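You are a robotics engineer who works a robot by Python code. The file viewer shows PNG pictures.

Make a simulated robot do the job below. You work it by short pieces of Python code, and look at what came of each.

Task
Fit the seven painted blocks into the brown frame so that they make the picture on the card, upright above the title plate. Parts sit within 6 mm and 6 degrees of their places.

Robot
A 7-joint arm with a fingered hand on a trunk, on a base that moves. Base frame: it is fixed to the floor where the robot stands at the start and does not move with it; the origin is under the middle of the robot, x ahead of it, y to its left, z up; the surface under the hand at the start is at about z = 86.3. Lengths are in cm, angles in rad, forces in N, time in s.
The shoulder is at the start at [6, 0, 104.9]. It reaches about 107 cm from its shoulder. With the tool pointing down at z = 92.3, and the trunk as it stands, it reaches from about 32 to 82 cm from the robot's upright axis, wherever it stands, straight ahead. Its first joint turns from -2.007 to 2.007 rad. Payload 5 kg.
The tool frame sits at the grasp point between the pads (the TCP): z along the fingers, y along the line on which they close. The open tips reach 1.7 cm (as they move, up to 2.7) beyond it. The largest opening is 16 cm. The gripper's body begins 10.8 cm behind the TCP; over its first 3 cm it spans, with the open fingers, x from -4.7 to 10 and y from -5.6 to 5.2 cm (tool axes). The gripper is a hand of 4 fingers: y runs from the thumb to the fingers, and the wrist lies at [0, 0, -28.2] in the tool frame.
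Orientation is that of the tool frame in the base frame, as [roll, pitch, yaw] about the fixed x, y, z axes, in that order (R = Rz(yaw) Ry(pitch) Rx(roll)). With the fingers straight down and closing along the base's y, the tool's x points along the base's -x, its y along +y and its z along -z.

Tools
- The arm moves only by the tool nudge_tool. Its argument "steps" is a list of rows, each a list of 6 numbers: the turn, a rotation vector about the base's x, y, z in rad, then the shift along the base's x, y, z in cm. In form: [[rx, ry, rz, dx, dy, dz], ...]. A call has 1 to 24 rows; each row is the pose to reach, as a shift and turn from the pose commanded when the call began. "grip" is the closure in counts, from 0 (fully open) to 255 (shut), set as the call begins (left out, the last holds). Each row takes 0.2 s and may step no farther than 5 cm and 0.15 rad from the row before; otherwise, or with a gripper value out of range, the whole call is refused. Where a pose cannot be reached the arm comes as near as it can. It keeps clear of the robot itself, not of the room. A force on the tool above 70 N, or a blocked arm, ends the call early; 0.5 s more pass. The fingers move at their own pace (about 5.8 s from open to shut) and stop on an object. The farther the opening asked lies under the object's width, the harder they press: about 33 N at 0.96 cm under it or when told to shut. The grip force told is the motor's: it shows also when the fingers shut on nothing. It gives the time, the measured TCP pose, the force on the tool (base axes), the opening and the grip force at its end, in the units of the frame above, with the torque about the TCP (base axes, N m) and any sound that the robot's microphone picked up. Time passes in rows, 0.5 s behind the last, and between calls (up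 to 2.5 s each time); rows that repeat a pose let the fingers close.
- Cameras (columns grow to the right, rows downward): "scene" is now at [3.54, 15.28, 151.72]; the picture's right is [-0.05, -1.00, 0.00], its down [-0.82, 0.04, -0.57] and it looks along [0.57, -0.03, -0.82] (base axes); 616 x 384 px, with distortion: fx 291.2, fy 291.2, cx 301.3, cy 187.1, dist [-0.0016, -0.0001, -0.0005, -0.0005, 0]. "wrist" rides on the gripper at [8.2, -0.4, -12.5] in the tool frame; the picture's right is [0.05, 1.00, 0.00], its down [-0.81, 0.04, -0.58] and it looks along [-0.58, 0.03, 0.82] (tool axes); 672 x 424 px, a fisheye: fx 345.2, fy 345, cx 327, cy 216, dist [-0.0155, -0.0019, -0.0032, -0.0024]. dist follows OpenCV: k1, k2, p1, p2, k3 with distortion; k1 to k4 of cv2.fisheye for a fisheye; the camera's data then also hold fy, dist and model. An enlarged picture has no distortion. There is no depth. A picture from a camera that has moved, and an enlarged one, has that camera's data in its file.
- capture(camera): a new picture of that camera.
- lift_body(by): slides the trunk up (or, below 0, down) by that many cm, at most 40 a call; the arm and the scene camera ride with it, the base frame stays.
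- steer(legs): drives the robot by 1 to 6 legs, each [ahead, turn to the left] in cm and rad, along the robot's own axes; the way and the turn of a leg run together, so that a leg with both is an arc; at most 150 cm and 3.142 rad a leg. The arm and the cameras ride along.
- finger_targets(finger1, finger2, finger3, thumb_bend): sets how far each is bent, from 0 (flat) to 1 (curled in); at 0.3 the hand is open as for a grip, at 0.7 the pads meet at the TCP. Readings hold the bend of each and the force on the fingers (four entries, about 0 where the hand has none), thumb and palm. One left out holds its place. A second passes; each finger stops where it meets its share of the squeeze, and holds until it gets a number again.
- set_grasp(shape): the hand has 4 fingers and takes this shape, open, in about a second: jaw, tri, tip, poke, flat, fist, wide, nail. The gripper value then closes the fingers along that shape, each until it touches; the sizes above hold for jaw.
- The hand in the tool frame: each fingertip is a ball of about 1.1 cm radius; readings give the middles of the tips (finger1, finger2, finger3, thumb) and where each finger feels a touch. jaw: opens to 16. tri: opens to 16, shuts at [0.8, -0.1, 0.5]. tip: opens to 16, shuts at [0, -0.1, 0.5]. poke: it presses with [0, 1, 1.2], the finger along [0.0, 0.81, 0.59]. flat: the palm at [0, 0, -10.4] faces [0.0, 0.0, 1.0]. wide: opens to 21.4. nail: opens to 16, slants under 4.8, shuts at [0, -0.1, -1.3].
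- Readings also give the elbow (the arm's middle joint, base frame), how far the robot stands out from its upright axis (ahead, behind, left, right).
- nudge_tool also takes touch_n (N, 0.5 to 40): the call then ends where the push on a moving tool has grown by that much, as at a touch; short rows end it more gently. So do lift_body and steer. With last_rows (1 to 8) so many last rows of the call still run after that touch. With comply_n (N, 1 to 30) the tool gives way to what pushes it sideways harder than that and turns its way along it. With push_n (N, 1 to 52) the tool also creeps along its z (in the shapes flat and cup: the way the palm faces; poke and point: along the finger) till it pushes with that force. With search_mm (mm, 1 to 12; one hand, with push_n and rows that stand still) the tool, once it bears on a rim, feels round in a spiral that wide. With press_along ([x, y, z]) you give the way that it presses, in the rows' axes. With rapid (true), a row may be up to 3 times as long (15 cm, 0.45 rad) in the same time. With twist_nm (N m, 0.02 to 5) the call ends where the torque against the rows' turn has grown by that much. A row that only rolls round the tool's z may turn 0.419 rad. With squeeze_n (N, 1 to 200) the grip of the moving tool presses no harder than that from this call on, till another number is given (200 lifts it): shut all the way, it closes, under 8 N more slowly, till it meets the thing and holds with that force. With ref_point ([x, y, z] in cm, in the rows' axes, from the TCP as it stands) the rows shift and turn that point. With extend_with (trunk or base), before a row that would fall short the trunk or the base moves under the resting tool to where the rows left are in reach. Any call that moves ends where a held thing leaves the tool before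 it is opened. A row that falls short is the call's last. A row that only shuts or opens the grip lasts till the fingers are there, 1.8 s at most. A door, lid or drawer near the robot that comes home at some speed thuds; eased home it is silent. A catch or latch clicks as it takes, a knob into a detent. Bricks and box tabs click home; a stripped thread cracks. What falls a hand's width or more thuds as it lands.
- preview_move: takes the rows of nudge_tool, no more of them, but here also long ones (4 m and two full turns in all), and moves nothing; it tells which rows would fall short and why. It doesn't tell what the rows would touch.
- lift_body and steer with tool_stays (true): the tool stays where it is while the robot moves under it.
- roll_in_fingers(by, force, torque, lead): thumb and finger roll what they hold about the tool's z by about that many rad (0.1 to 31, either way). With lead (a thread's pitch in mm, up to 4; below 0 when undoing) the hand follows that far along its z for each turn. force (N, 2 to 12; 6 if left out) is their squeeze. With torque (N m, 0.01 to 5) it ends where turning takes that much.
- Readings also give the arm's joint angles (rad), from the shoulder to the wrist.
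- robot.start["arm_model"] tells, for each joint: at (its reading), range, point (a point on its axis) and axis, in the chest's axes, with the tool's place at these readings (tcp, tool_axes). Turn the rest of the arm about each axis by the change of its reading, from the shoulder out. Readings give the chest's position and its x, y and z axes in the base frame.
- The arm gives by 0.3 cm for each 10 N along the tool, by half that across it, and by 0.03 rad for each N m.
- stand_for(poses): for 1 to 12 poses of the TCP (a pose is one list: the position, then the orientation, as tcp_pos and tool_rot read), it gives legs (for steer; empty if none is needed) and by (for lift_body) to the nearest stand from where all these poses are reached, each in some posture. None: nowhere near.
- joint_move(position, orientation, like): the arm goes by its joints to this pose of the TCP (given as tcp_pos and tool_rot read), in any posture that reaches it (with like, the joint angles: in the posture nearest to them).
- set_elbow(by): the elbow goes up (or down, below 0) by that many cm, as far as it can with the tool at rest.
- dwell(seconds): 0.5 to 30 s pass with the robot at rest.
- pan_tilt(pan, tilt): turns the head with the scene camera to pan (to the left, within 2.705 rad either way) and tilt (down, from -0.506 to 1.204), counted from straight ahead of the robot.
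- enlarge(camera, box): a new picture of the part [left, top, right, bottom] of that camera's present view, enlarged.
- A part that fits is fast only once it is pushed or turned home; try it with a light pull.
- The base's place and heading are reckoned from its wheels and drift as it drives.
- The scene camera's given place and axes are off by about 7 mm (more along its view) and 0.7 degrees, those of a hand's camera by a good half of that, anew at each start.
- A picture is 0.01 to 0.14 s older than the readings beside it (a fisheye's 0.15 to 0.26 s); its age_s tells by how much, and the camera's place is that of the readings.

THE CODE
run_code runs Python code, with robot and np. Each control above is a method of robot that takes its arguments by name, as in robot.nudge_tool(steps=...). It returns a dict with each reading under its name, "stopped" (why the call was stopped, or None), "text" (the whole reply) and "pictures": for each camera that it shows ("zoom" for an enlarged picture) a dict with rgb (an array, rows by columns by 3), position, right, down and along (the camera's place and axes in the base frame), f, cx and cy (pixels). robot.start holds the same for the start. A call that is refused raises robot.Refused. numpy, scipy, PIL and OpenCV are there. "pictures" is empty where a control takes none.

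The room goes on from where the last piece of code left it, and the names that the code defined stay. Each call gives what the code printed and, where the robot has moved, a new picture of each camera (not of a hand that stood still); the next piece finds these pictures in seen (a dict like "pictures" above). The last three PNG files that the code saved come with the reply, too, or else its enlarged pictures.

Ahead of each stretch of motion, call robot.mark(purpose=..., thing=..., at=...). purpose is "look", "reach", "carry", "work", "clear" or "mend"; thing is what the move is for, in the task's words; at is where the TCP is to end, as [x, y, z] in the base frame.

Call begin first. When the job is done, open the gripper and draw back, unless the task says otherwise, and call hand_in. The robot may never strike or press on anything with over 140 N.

Request:
begin()

```text
The code runs in /workdir/runs/start0.
clock: 0.0
tcp_pos: [54.06, 24.8, 113.3]
tool_rot: [-3.14, -0.003, -3.142]
ft_force: [0.6, -0.1, -0.4]
wrist_torque: [-0.02, -0.01, 0.03]
gripper_width: 15.99
finger_force: 0.0
shape: jaw
bend: [0.3, 0.3, 0.3, 0.3]
finger forces: [0.0, 0.0, 0.0, 0.0, 0.0, 0.1]
fingertips: [[2.97, 9.0, 0.65], [0.0, 8.98, 0.71], [-3.03, 8.98, 0.63], [0.05, -9.17, 0.43]]
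joint angles: [-0.222, 0.253, 0.339, 1.421, -0.641, 1.773, -1.562]
elbow: [18.79, 4.2, 141.53]
trunk travel left (down, up): [-65.8, 33.2]
robot x, y, heading: [-0.1, 0.09, -0.005]
stands out: [59.4, 30.2, 35.1, 34.5]
chest position: [1.37, 0.05, 105.13]
chest axes: [[0.9999, 0.0, -0.0122], [0.0, 1.0, -0.0001], [0.0122, 0.0001, 0.9999]]
head pan, tilt: [-0.051, 0.956]
at 0 s; pictures: scene, wrist
```

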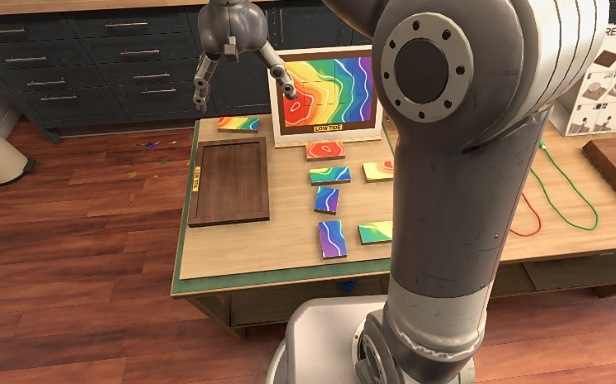

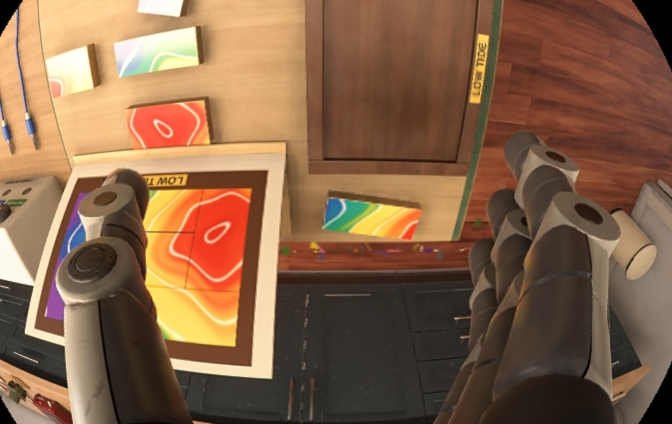

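```python
from PIL import Image
import cv2, json
print(robot.start.keys())
for k,v in robot.start['pictures'].items():
    print(k,{a:(b if a!='rgb' else b.shape) for a,b in v.items()})
print(robot.start['arm_model'])
r=robot.enlarge(camera='scene',box=[260,35,400,150]); zc=r['pictures']['zoom']
print(r['text']); print({a:(b if a!='rgb' else b.shape) for a,b in zc.items()})
r=robot.enlarge(camera='scene',box=[170,105,300,235]); zf=r['pictures']['zoom']
r=robot.enlarge(camera='scene',box=[290,135,420,265]); zb=r['pictures']['zoom']
```

```text
dict_keys(['stopped', 'text', 'clock', 'tcp_pos', 'tool_rot', 'ft_force', 'wrist_torque', 'gripper_width', 'finger_force', 'shape', 'bend', 'finger forces', 'fingertips', 'joint angles', 'elbow', 'trunk travel left (down, up)', 'robot x, y, heading', 'stands out', 'chest position', 'chest axes', 'head pan, tilt', 'pictures', 'arm_model'])
scene {'position': array([  3.54,  15.28, 151.72]), 'right': array([-5.110e-02, -9.987e-01,  7.000e-04]), 'down': array([-0.8234,  0.0417, -0.566 ]), 'along': array([ 0.5652, -0.0296, -0.8244]), 'f': 291.2, 'cx': 301.3, 'cy': 187.1, 'fy': 291.2, 'dist': array([-0.0016, -0.0001, -0.0005, -0.0005,  0.    ]), 'model': 'radial', 'age_s': 0.081, 'rgb': (384, 616, 3)}
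wrist {'position': array([ 46.  ,  24.45, 125.78]), 'right': array([-0.0514,  0.9987,  0.0015]), 'down': array([0.8169, 0.0411, 0.5753]), 'along': array([ 0.5744,  0.0308, -0.818 ]), 'f': 345.2, 'cx': 327.0, 'cy': 216.0, 'fy': 345.0, 'dist': array([-0.0155, -0.0019, -0.0032, -0.0024]), 'model': 'fisheye', 'age_s': 0.232, 'rgb': (424, 672, 3)}
{'at': [-0.22218, 0.25377, 0.33894, 1.42087, -0.64001, 1.7736, -1.56137], 'range': [[-1.95477, 1.95477], [-0.31416, 2.70526], [-2.56563, 2.56563], [0.03491, 2.56563], [-2.86234, 2.86234], [-2.86234, 2.86234], [-3.00197, 3.00197]], 'point': [[4.84, -0.01, -10.18], [4.72, -0.01, -0.18], [7.43, 0.63, 11.09], [16.98, 4.2, 36.49], [28.04, 10.75, 39.42], [50.65, 24.86, 37.31], [50.81, 24.86, 30.31]], 'axis': [[0.0122, 0.0001, -0.9999], [-0.2203, 0.9754, -0.0026], [0.233, 0.0552, 0.9709], [-0.5228, 0.8489, 0.0772], [0.8456, 0.5279, -0.0791], [0.004, 0.8661, -0.4999], [0.0235, 0.0004, -0.9997]], 'slides': [False, False, False, False, False, False, False], 'tcp': [51.31, 24.87, 9.15], 'tool_axes': [[-0.9997, 0.0006, -0.0235], [0.0006, 1.0, 0.0004], [0.0235, 0.0004, -0.9997]]}
3.35 times; it has an f, cx and cy of its own
{'position': array([  3.54,  15.28, 151.72]), 'right': array([-5.110e-02, -9.987e-01,  7.000e-04]), 'down': array([-0.8234,  0.0417, -0.566 ]), 'along': array([ 0.5652, -0.0296, -0.8244]), 'f': 974.5, 'cx': 211.7, 'cy': 509.0, 'age_s': 0.081, 'rgb': (385, 616, 3)}
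at 0 s; pictures: 002_zoom.png, 003_zoom.png, 004_zoom.png
```

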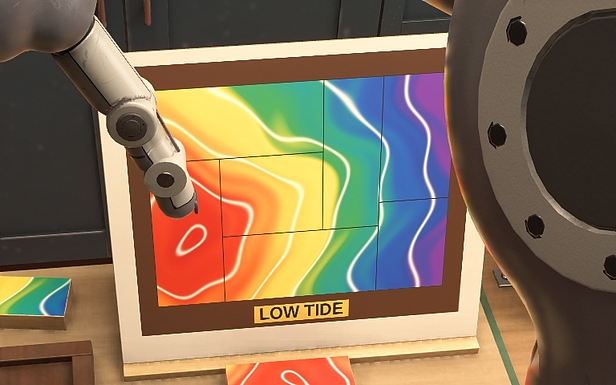

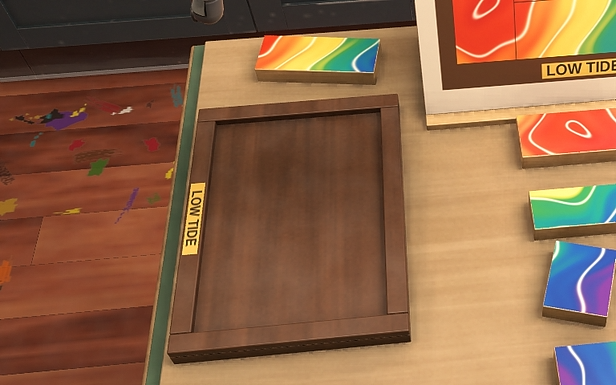

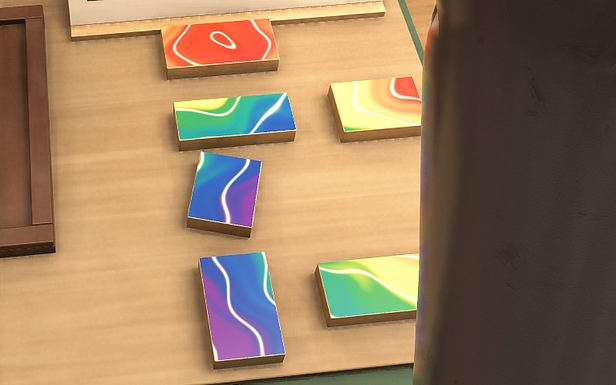

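```python
from scipy.spatial.transform import Rotation as Rot
np.set_printoptions(precision=3,suppress=True,linewidth=150)
def camR(c): return np.array([c['right'],c['down'],c['along']],float)
def rays(c,uv):
    uv=np.atleast_2d(np.array(uv,float))
    K=np.array([[c['f'],0,c['cx']],[0,c.get('fy',c['f']),c['cy']],[0,0,1]])
    if c.get('model')=='fisheye':
        n=cv2.fisheye.undistortPoints(uv.reshape(-1,1,2),K,np.array(c['dist'],float)).reshape(-1,2)
    elif 'dist' in c:
        n=cv2.undistortPoints(uv.reshape(-1,1,2),K,np.array(c['dist'],float)).reshape(-1,2)
    else:
        n=(uv-[c['cx'],c['cy']])/[c['f'],c.get('fy',c['f'])]
    d=np.c_[n,np.ones(len(n))]@camR(c)
    return d/np.linalg.norm(d,axis=1)[:,None]
def unproj(c,uv,z):
    d=rays(c,uv); p=np.array(c['position'],float)
    t=(z-p[2])/d[:,2]
    return p+d*t[:,None]
def proj(c,P):
    P=np.atleast_2d(np.array(P,float))
    q=(P-np.array(c['position']))@camR(c).T
    fx,fy=c['f'],c.get('fy',c['f'])
    if c.get('model')=='fisheye':
        r=np.hypot(q[:,0],q[:,1])+1e-12; th=np.arctan2(r,q[:,2]); k=c['dist']
        td=th*(1+k[0]*th**2+k[1]*th**4+k[2]*th**6+k[3]*th**8)
        x=q[:,0]/r*td; y=q[:,1]/r*td
    else:
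        x=q[:,0]/q[:,2]; y=q[:,1]/q[:,2]
        if 'dist' in c:
            k1,k2,p1,p2,k3=c['dist']; r2=x*x+y*y; s=1+k1*r2+k2*r2**2+k3*r2**3
            x,y=x*s+2*p1*x*y+p2*(r2+2*x*x), y*s+p1*(r2+2*y*y)+2*p2*x*y
    return np.c_[fx*x+c['cx'],fy*y+c['cy']]
def topdown(c,z,x0,x1,y0,y1,s=20):
    # picture: up=+x, left=+y
    xs=x1-(np.arange(int((x1-x0)*s))+0.0)/s; ys=y1-(np.arange(int((y1-y0)*s))+0.0)/s
    X,Y=np.meshgrid(xs,ys,indexing='ij')
    uv=proj(c,np.c_[X.ravel(),Y.ravel(),np.full(X.size,z)]).astype(np.float32)
    return cv2.remap(c['rgb'],uv[:,0].reshape(X.shape),uv[:,1].reshape(X.shape),cv2.INTER_CUBIC)
def save(n,a,k=1):
    if k!=1: a=cv2.resize(a,None,fx=k,fy=k,interpolation=cv2.INTER_CUBIC)
    Image.fromarray(a).save(n)
def Z(cam,box):
    return robot.enlarge(camera=cam,box=[int(round(b)) for b in box])['pictures']['zoom']
S0=robot.start['pictures']['scene']; W0=robot.start['pictures']['wrist']
z1=Z('scene',[195,100,297,164]); z2=Z('scene',[290,130,392,194]); z3=Z('scene',[295,200,397,264]); z4=Z('scene',[295,160,397,224])
z5=Z('scene',[180,130,282,194]); z6=Z('scene',[180,175,282,239])
save('a.png',z1['rgb'],2); save('b.png',z2['rgb'],2); save('c.png',z3['rgb'],2)
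```

```text
at 0 s; pictures: a.png, b.png, c.png
```

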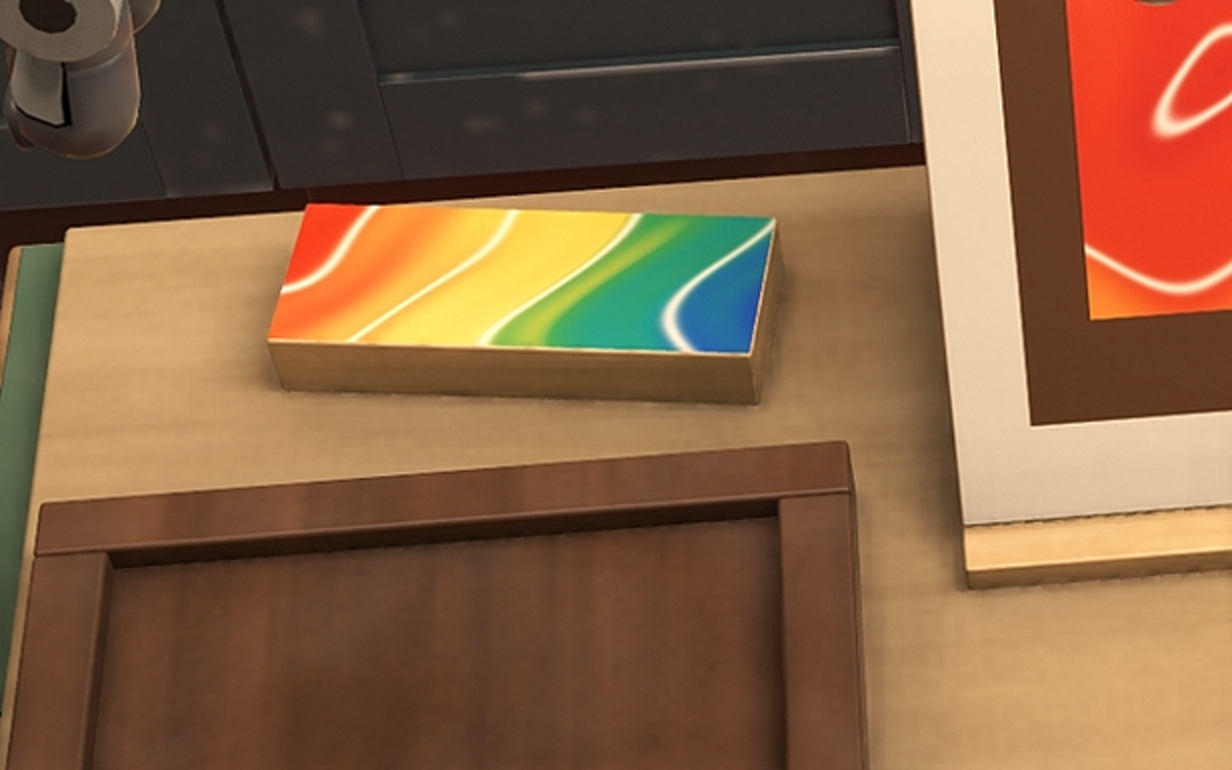

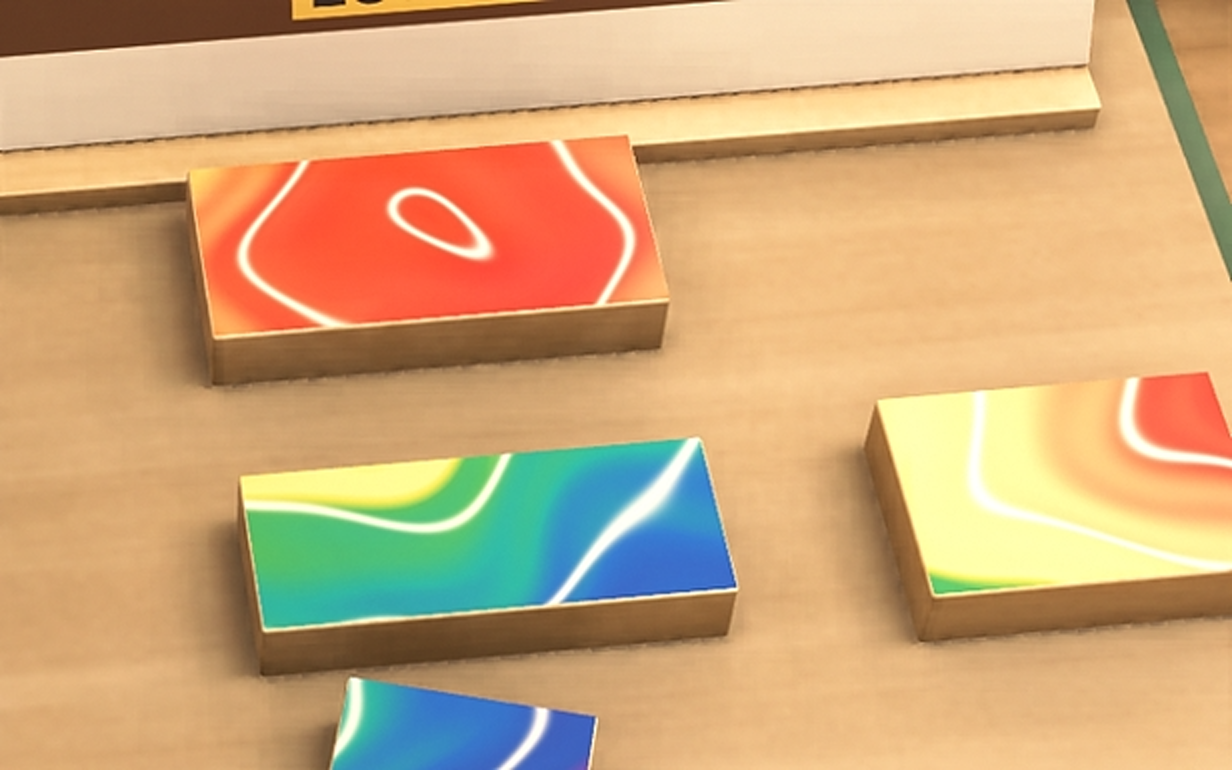

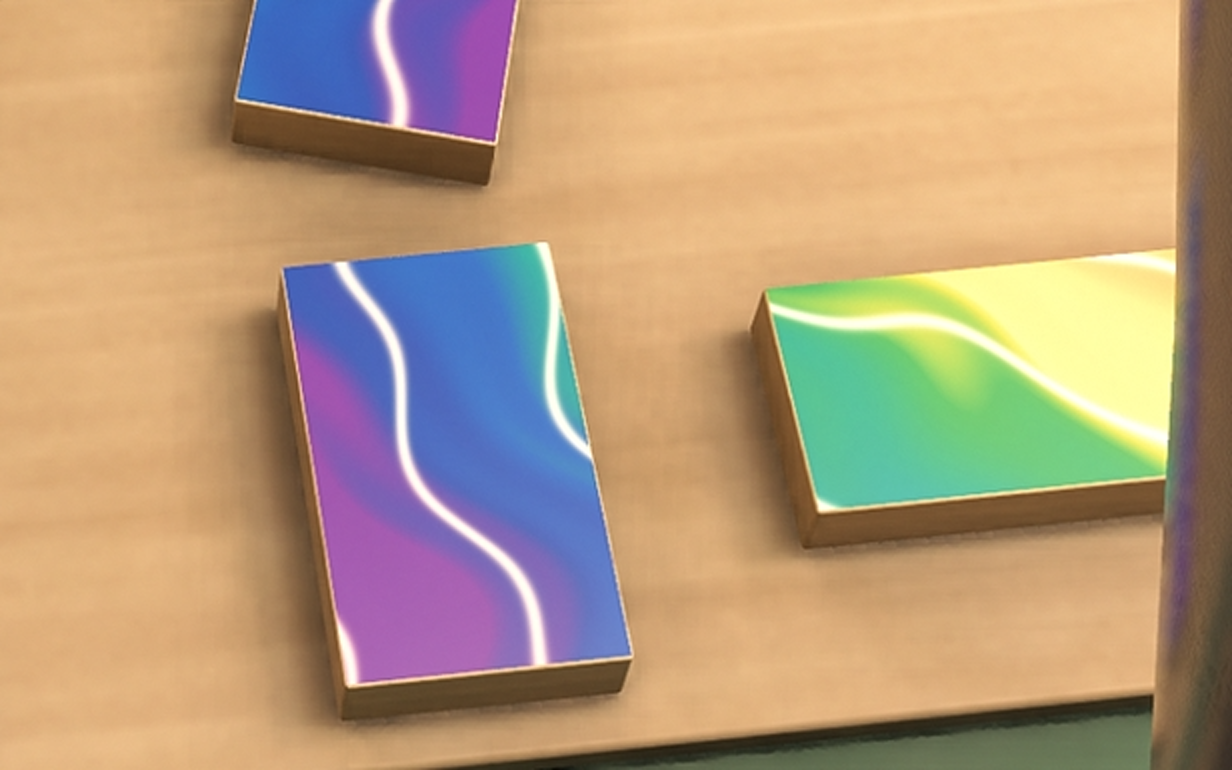

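```python
save('a.png',z4['rgb'],2); save('b.png',z5['rgb'],2); save('c.png',z6['rgb'],2)
```

```text
at 0 s; pictures: a.png, b.png, c.png
```

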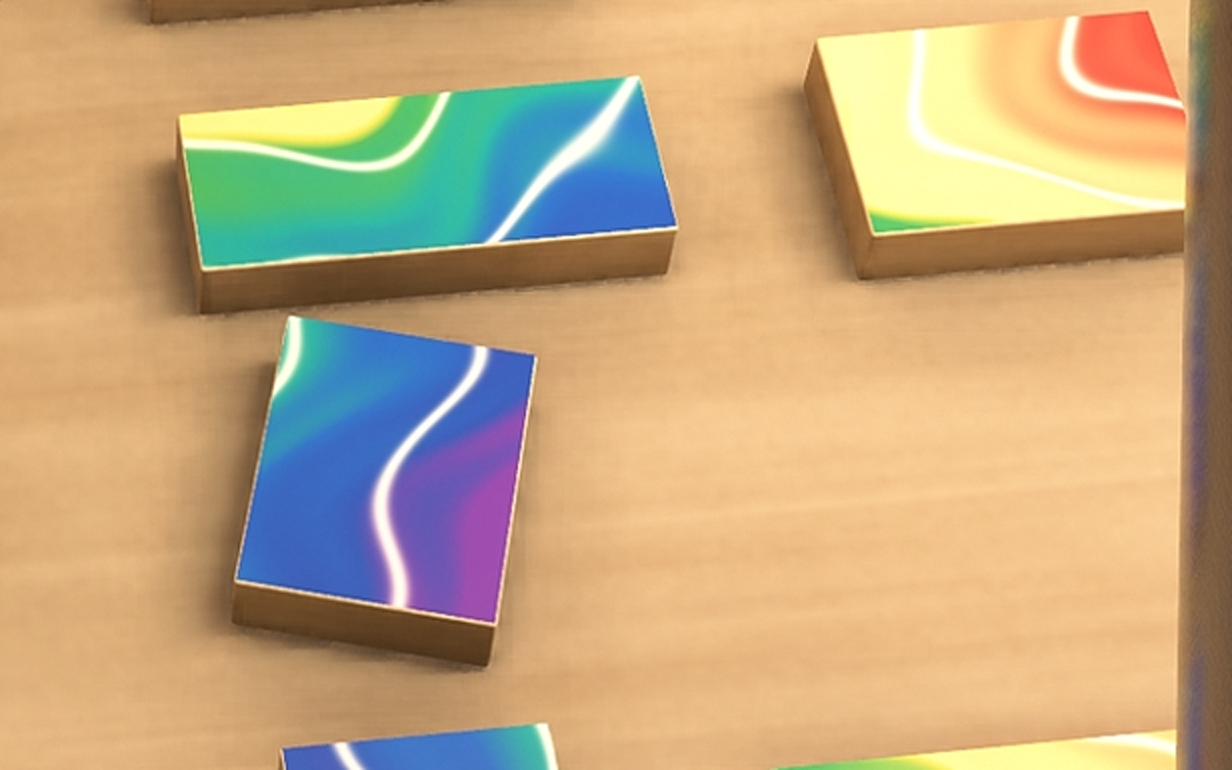

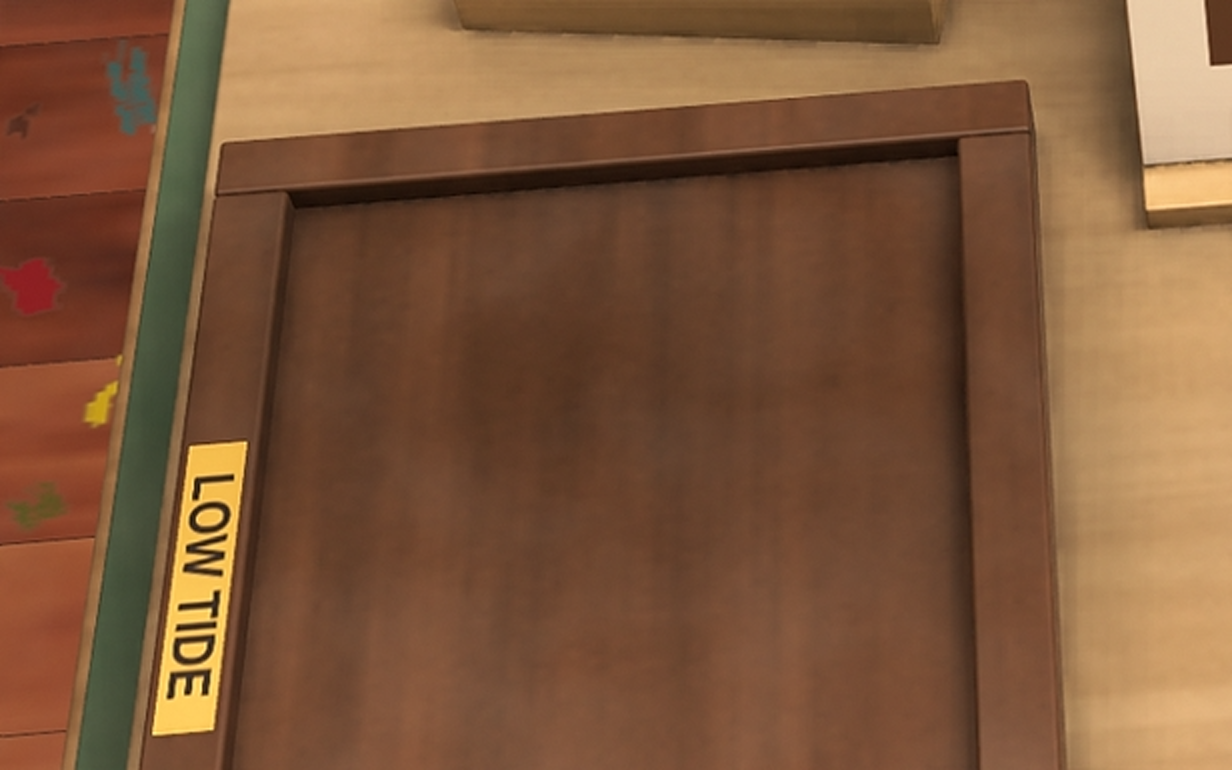

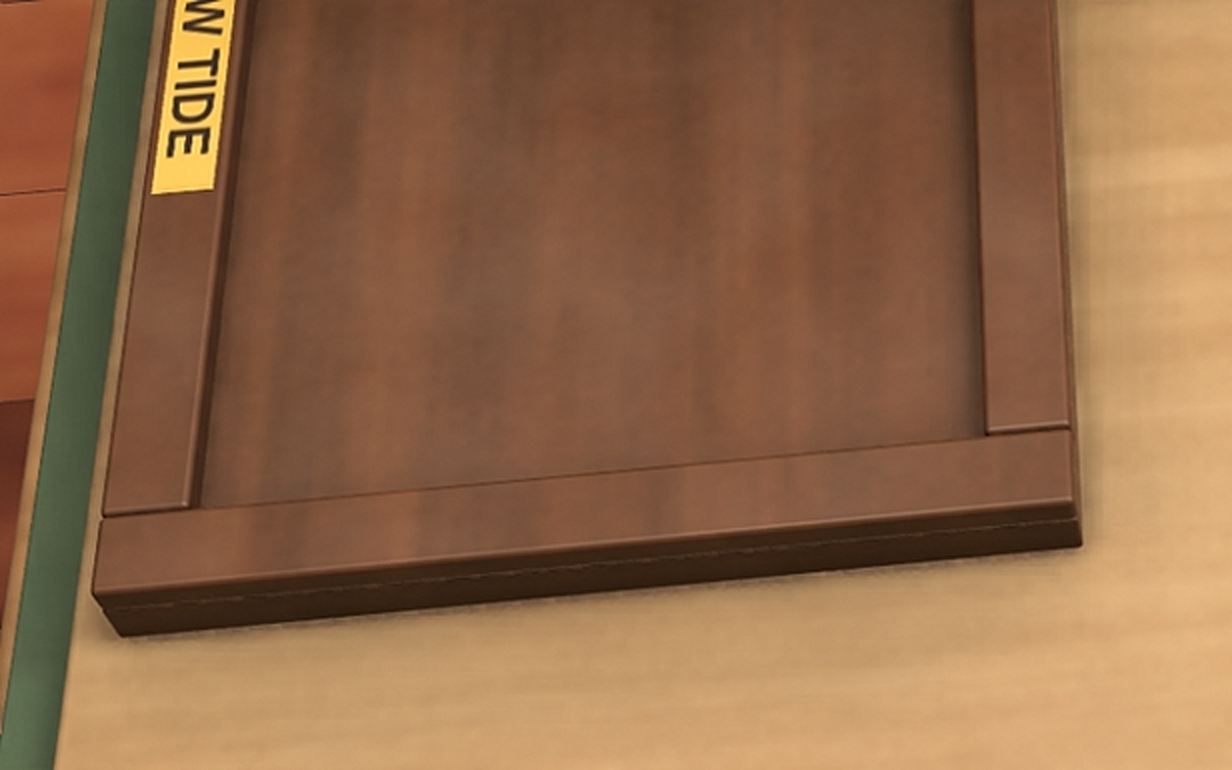

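```python
w1=Z('wrist',[290,120,490,246]); w2=Z('wrist',[30,0,270,160]); w3=Z('wrist',[20,140,320,400])
for w in (w1,w2,w3): print({a:(b if a!='rgb' else b.shape) for a,b in w.items()})
save('a.png',w1['rgb'],2); save('b.png',w2['rgb'],2); save('c.png',w3['rgb'],2)
```

```text
{'position': array([ 46.  ,  24.45, 125.78]), 'right': array([-0.051,  0.999,  0.002]), 'down': array([0.817, 0.041, 0.575]), 'along': array([ 0.574,  0.031, -0.818]), 'f': 1050.3, 'cx': 116.3, 'cy': 449.9, 'age_s': 0.232, 'rgb': (672, 672, 3)}
{'position': array([ 46.  ,  24.45, 125.78]), 'right': array([-0.051,  0.999,  0.002]), 'down': array([0.817, 0.041, 0.575]), 'along': array([ 0.574,  0.031, -0.818]), 'f': 473.8, 'cx': 751.6, 'cy': 648.5, 'age_s': 0.232, 'rgb': (672, 672, 3)}
{'position': array([ 46.  ,  24.45, 125.78]), 'right': array([-0.051,  0.999,  0.002]), 'down': array([0.817, 0.041, 0.575]), 'along': array([ 0.574,  0.031, -0.818]), 'f': 436.9, 'cx': 680.8, 'cy': 202.6, 'age_s': 0.232, 'rgb': (672, 672, 3)}
at 0 s; pictures: a.png, b.png, c.png
```

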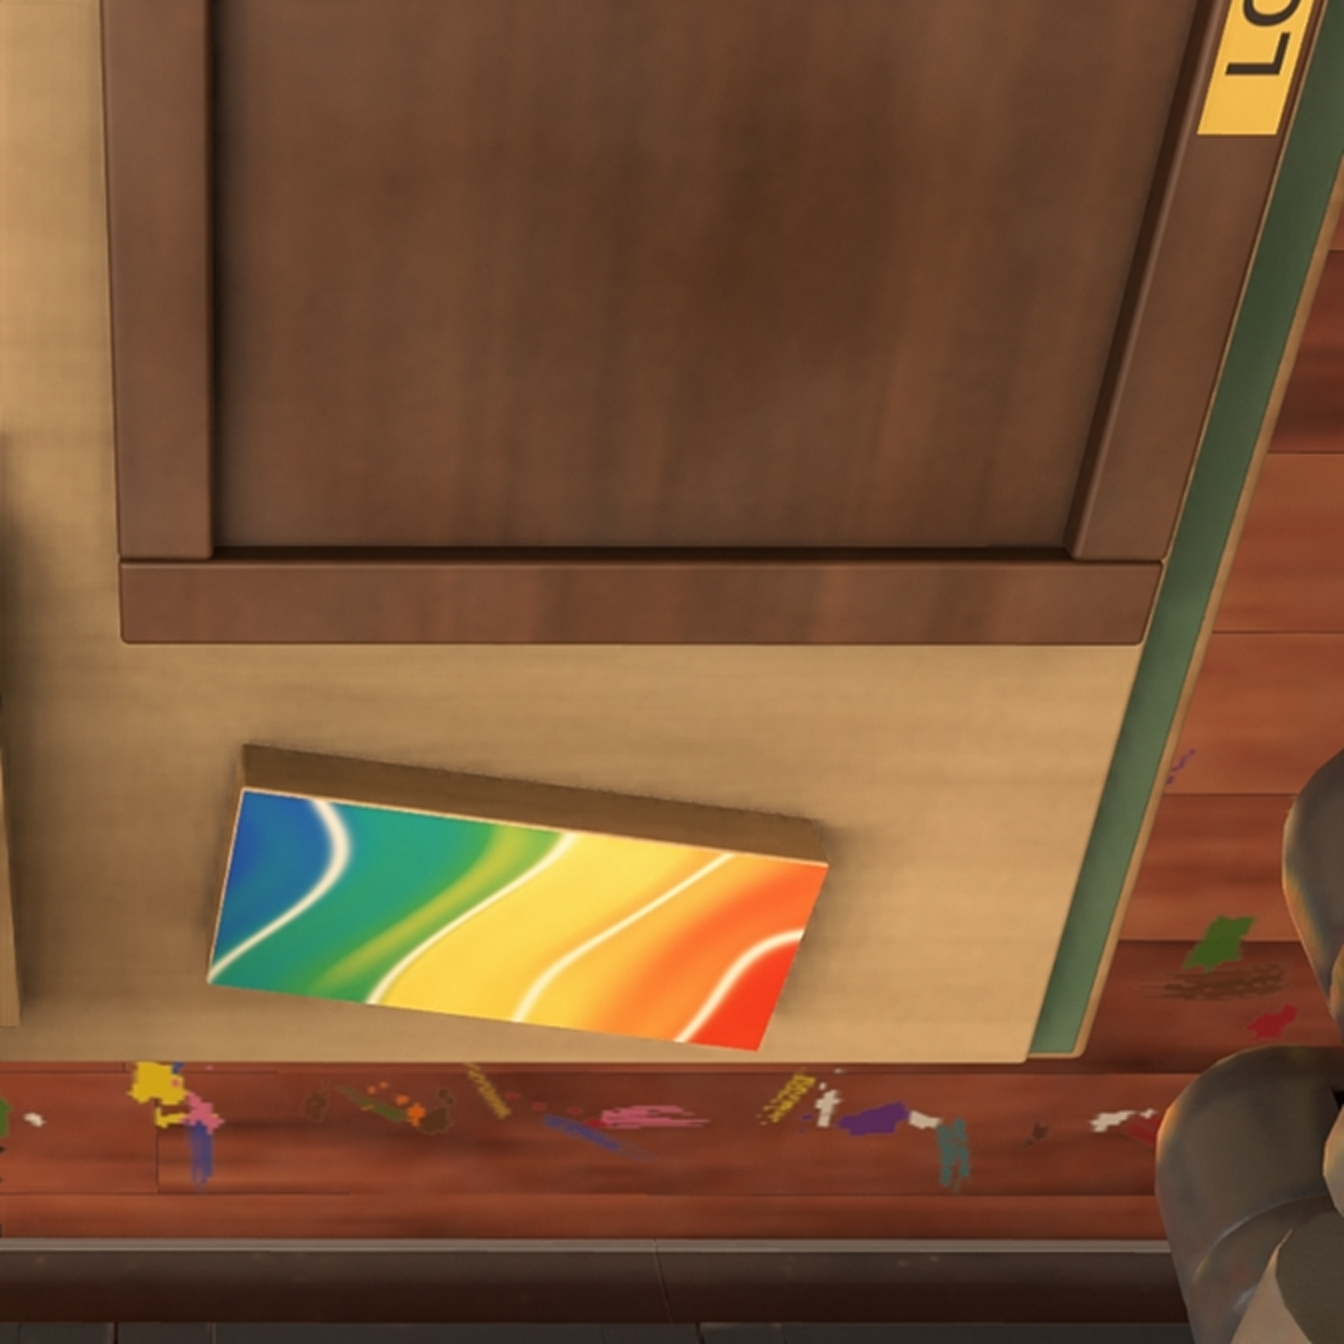

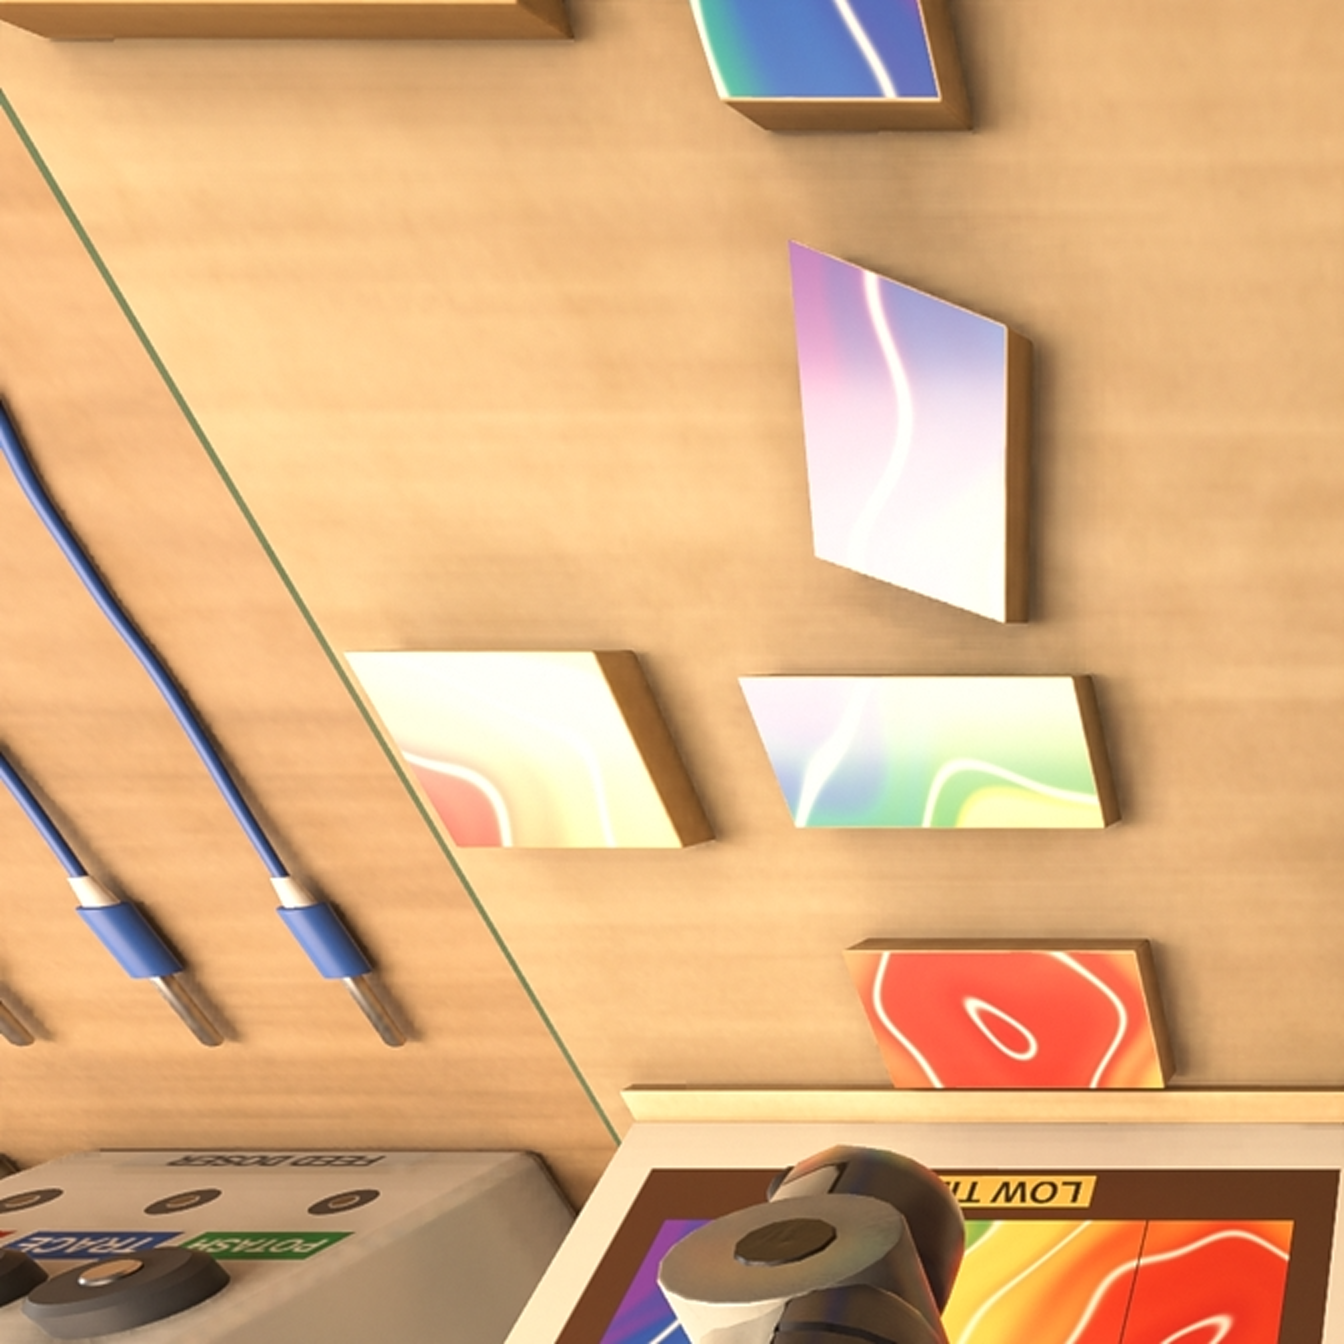

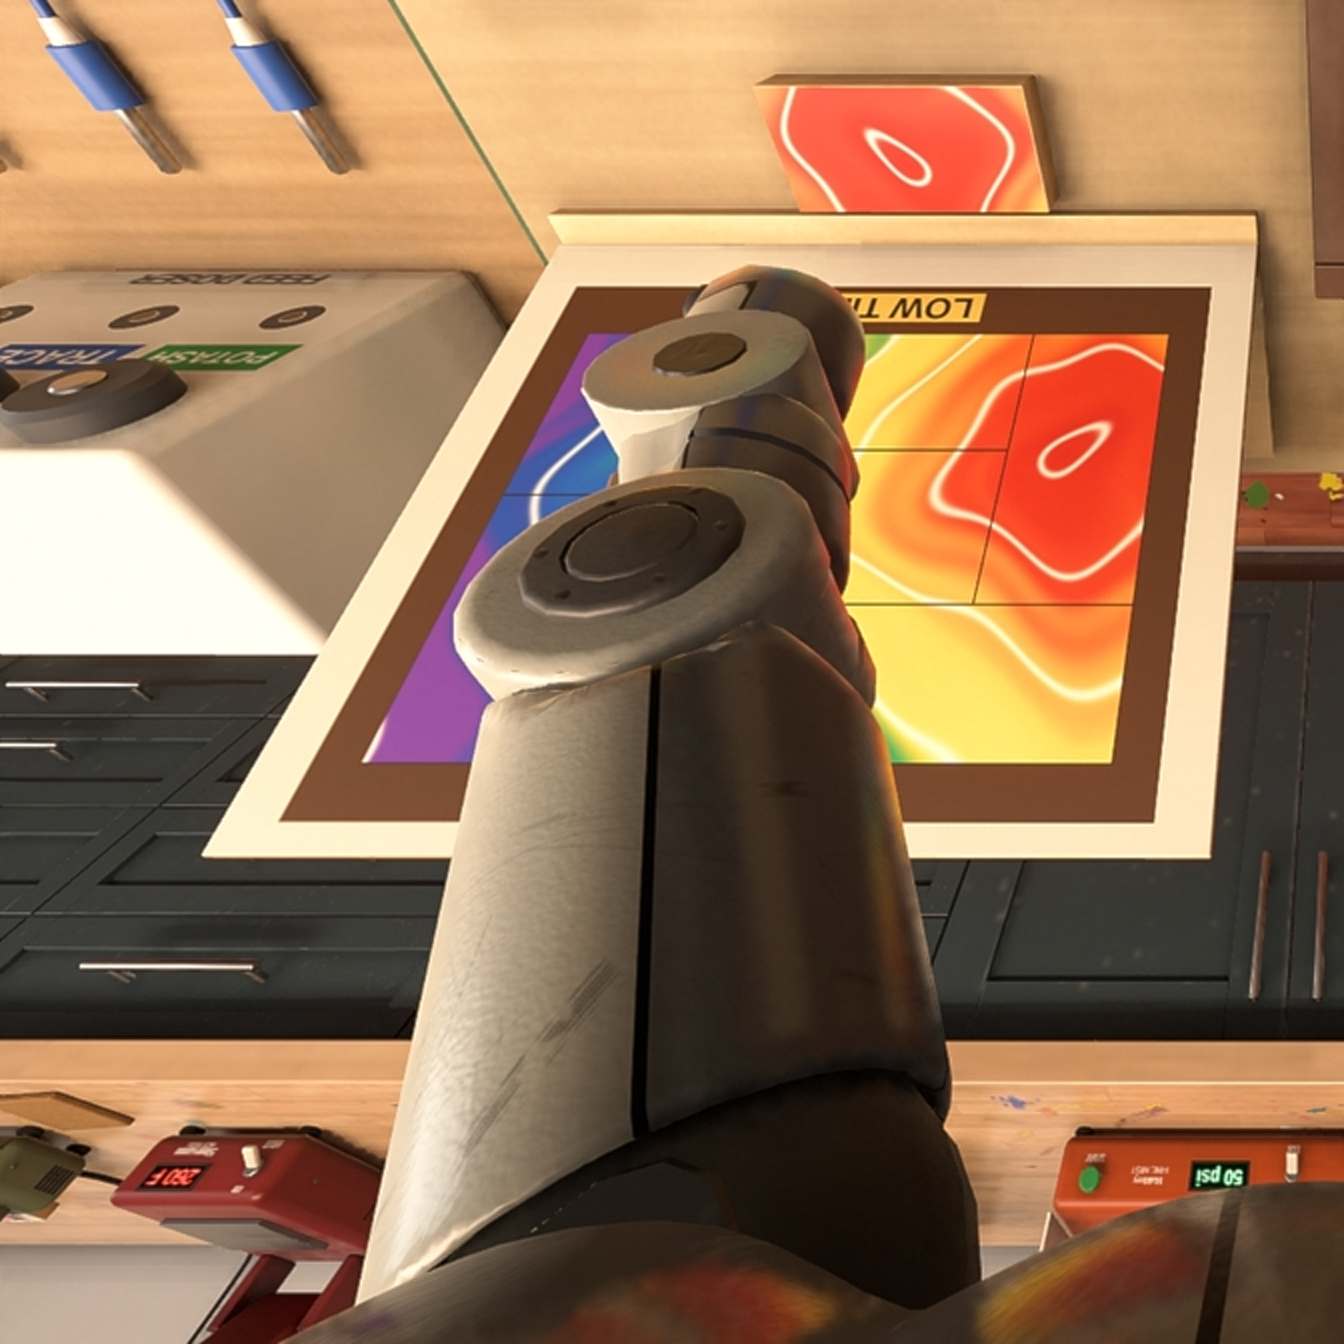

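```python
def p2(U): return np.array(U,float)/2-0.25
OBS={}
def add(n,c,U,kind): OBS.setdefault(n,[]).append((c,p2(U),kind))
for n,U in dict(A_FL=(188,172),A_FR=(628,135),A_NR=(669,298),A_NL=(213,337),A_NLb=(212,385),A_NRb=(661,348)).items(): add(n,z2,U,'s')
for n,U in dict(B_FL=(307,204),B_FR=(776,218),B_NR=(752,354),B_NL=(268,340),B_NLb=(282,389),B_NRb=(757,403)).items(): add(n,z1,U,'s')
for n,U in dict(C_FL=(818,39),C_FR=(1148,11),C_NL=(872,235),C_NLb=(860,279),E_FL=(179,116),E_FR=(639,76),E_NR=(677,227),E_NL=(202,269),E_NLb=(200,313),E_NRb=(667,273),
   F_FL=(290,316),F_FR=(537,356),F_NR=(496,624),F_NL=(236,581),F_NLb=(233,622),F_NRb=(488,666)).items(): add(n,z4,U,'s')
for n,U in dict(D_FL=(765,290),D_NL=(818,513),D_NLb=(804,547),G_FL=(282,269),G_FR=(548,242),G_NR=(632,657),G_NL=(346,686),G_NLb=(341,719),G_NRb=(620,692)).items(): add(n,z3,U,'s')
for n,U in dict(O_FL=(221,143),O_FR=(1028,80),I_FL=(289,192),I_FR=(959,138),I_FLb=(296,208),I_FRb=(958,156)).items(): add(n,z5,U,'s')
for n,U in dict(I_NL=(190,508),I_NR=(987,434),O_NL=(93,596),O_NR=(1075,501),O_NLb=(123,637),O_NRb=(1082,545)).items(): add(n,z6,U,'s')
for n,U in dict(B_NR=(243,789),B_NL=(828,863),B_FL=(758,1051),B_FR=(207,984),B_NRb=(245,744),B_NLb=(817,820),O_FR=(122,643),O_FL=(1143,643),I_FR=(213,561),I_FL=(1074,561)).items(): add(n,w1,U,'w')
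for n,U in dict(A_NR=(846,951),A_NL=(1134,951),A_FL=(1165,1087),A_FR=(895,1087),C_NR=(344,652),C_NL=(595,652),C_FL=(682,847),C_FR=(457,847),E_NR=(738,677),E_NL=(1073,676),E_FL=(1104,827),E_FR=(796,827),
   F_NR=(789,240),F_NL=(1006,325),F_FL=(1004,622),F_FR=(815,556),G_FL=(940,98),G_FR=(722,98)).items(): add(n,w2,U,'w')
def tri(obs):
    A=np.zeros((3,3));b=np.zeros(3)
    for c,uv,*_ in obs:
        d=rays(c,uv)[0]; M=np.eye(3)-np.outer(d,d); A+=M; b+=M@c['position']
    P=np.linalg.solve(A,b)
    e=[np.linalg.norm(np.cross(P-c['position'],rays(c,uv)[0])) for c,uv,*_ in obs]
    return P,max(e)
for n,o in sorted(OBS.items()):
    if len(o)>1: print(n,*tri(o))
```

```text
A_FL [62.433 11.041 88.022] 0.0331559037698408
A_FR [62.692  0.15  88.575] 0.05876352067970643
A_NL [56.77  10.817 88.43 ] 0.06455227630292476
A_NR [57.268 -0.046 88.624] 0.0442936562543585
B_FL [76.675 38.069 87.184] 0.4380435868161415
B_FR [76.329 25.328 86.178] 0.1315233804949476
B_NL [70.821 38.296 87.891] 0.4467579486413351
B_NLb [70.814 38.396 86.164] 0.5008646848722101
B_NR [70.393 25.77  86.921] 0.21884653782850605
B_NRb [70.157 25.815 85.395] 0.2132146636073834
C_FL [53.792 -4.431 88.858] 0.0013796035154868837
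C_FR [ 54.125 -12.173  89.057] 0.04769061891099605
C_NL [48.063 -4.598 88.989] 0.041128414273469756
E_FL [52.47  10.498 88.544] 0.10045946823293987
E_FR [52.933 -0.155 88.833] 0.007579409356234522
E_NL [47.985 10.356 88.762] 0.16545572642454337
E_NR [48.518 -0.327 88.958] 0.046754142169917655
F_FL [46.633  8.503 88.783] 0.1369658699503896
F_FR [45.242  3.237 88.922] 0.09250577531613706
F_NL [39.878 10.272 89.016] 0.197132437958083
F_NR [38.556  4.998 89.094] 0.15623979164654875
G_FL [35.881  9.666 89.102] 0.19479706268512226
G_FR [36.178  4.26  89.154] 0.180923604554689
I_FL [63.045 41.176 88.616] 0.5318638099657766
I_FR [64.683 24.842 87.51 ] 0.23152520095965382
O_FL [64.605 42.96  88.816] 0.5180754347356609
O_FR [66.662 23.115 87.435] 0.17895958182112515
at 0 s; pictures: none, as the robot has not moved
```

```python
from scipy.optimize import least_squares
def adj(c,off):
    # off: rotvec(3) and shift(3), both in camera axes
    R=camR(c); U,_,Vt=np.linalg.svd(R); R=U@Vt
    R2=Rot.from_rotvec(off[:3]).as_matrix().T@R
    d=dict(c); d['right'],d['down'],d['along']=R2; d['position']=np.array(c['position'])+R.T@off[3:6]
    return d
SG={'FL':(1,1),'FR':(1,-1),'NR':(-1,-1),'NL':(-1,1)}
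def corner(b,k):
    sx,sy=SG[k]; c,s=np.cos(b[2]),np.sin(b[2]); x,y=sx*b[3]/2,sy*b[4]/2
    return np.array([b[0]+c*x-s*y,b[1]+s*x+c*y])
init=dict(A=[60,5.5,0,5.5,10.8],B=[73,31,-.1,5,12],C=[51,-8.4,0,5.7,7.7],D=[33,-8,0,5.5,13],E=[50.5,5,0,4.4,10.7],F=[42.5,6.7,-.25,7,5.4],G=[31,7,0,9,5.4],I=[53,33,0,23,16.4])
names=list(init)
def unpack(v):
    m={n:v[5*i:5*i+5] for i,n in enumerate(names)}; o=5*len(names)
    m['zt'],m['h'],m['zf'],m['zfl'],m['bw']=v[o:o+5]; m['s']=v[o+5:o+11]; m['w']=v[o+11:o+17]
    return m
def pt(m,n):
    b,k=n.split('_'); bot=k.endswith('b'); k=k[:2]
    if b=='O':
        bb=np.array(m['I']); bb[3:]+=2*m['bw']; return np.r_[corner(bb,k),m['zt'] if bot else m['zf']]
    if b=='I': return np.r_[corner(m['I'],k),m['zfl'] if bot else m['zf']]
    return np.r_[corner(m[b],k),m['zt']+(0 if bot else m['h'])]
def res(v):
    m=unpack(v); r=[]
    for n,o in OBS.items():
        P=pt(m,n)
        for c,uv,kind in o: r+=list((proj(adj(c,m[kind]),P)[0]-uv)/(1.5 if n[0] in 'OI' else 0.7))
    r+=list(m['s'][:3]/0.008)+list(m['s'][3:]/[.5,.5,.8])+list(m['w'][:3]/0.005)+list(m['w'][3:]/[.3,.3,.4])
    r+=[(m['zt']-86.3)/0.5,(m['D'][4]-13)/1]
    return np.array(r)
v0=np.r_[np.concatenate([init[n] for n in names]),86.3,2,88.3,87.5,1.8,np.zeros(12)]
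sol=least_squares(res,v0); M=unpack(sol.x)
for k,v in M.items(): print(k,v)
print(np.sqrt(np.mean(sol.fun**2)),np.abs(sol.fun).max())
```

```text
A [59.848  5.707  0.053  5.395 11.004]
B [72.397 31.817 -0.099  5.133 12.535]
C [51.436 -8.502  0.05   5.713  7.962]
D [32.985 -6.649  0.051  4.886 13.   ]
E [50.728  5.208  0.052  4.393 10.805]
F [42.841  6.835 -0.249  6.936  5.507]
G [31.794  6.767  0.051  8.969  5.498]
I [51.576 32.509  0.053 24.094 16.4  ]
zt 86.87588952090971
h 1.7343285777057091
zf 88.74788147932416
zfl 88.0920468908608
bw 1.786454299239697
s [ 0.003 -0.003  0.004 -0.094  0.22  -1.029]
w [-0.    -0.001 -0.002 -0.049 -0.045  0.556]
0.5884141408227902 3.251911020210595
at 0 s; pictures: none, as the robot has not moved
```

```python
# card pose
zc2=Z('scene',[262,42,392,152]); 
save('a.png',zc2['rgb'],2)
# v direction of each block relative to its fitted axes (angle of picture-up from block's x axis)
VANG=dict(A=np.pi/2,B=0,C=np.pi,D=np.pi,E=-np.pi/2,F=0,G=np.pi)
src=dict(A=z2,B=z1,C=z4,D=z3,E=z4,F=z4,G=z3)
cell=dict(A=(0,5.56,0,11.17),D=(0,13.68,11.17,16.23),B=(5.56,18.25,0,5.29),C=(5.56,13.68,5.29,11.17),E=(13.68,18.25,5.29,16.23),F=(18.25,23.91,0,7.1),G=(18.25,23.91,7.1,16.23))
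s=40; img=np.zeros((int(16.23*s),int(23.91*s),3),np.uint8)
Vv,Uu=np.meshgrid(16.23-np.arange(img.shape[0])/s,np.arange(img.shape[1])/s,indexing='ij')
for n,(u0,u1,v0_,v1) in cell.items():
    b=M[n]; a=b[2]+VANG[n]; ev=np.array([np.cos(a),np.sin(a)]); eu=np.array([ev[1],-ev[0]])
    P=b[:2]+(Uu.ravel()-(u0+u1)/2)[:,None]*eu+(Vv.ravel()-(v0_+v1)/2)[:,None]*ev
    uv=proj(adj(src[n],M['s']),np.c_[P,np.full(len(P),M['zt']+M['h'])]).astype(np.float32)
    t=cv2.remap(src[n]['rgb'],uv[:,0].reshape(Uu.shape),uv[:,1].reshape(Uu.shape),cv2.INTER_CUBIC)
    k=(Uu>u0+.08)&(Uu<u1-.08)&(Vv>v0_+.08)&(Vv<v1-.08); img[k]=t[k]
save('b.png',img)
w4=Z('wrist',[60,0,330,100]); print({a:(b if a!='rgb' else b.shape) for a,b in w4.items()})
w5=Z('wrist',[280,0,520,190]);
save('c.png',np.hstack([w4['rgb'],w5['rgb']]))
```

```text
{'position': array([ 46.  ,  24.45, 125.78]), 'right': array([-0.051,  0.999,  0.002]), 'down': array([0.817, 0.041, 0.575]), 'along': array([ 0.574,  0.031, -0.818]), 'f': 526.5, 'cx': 666.5, 'cy': 697.8, 'age_s': 0.232, 'rgb': (672, 672, 3)}
at 0 s; pictures: a.png, b.png, c.png
```

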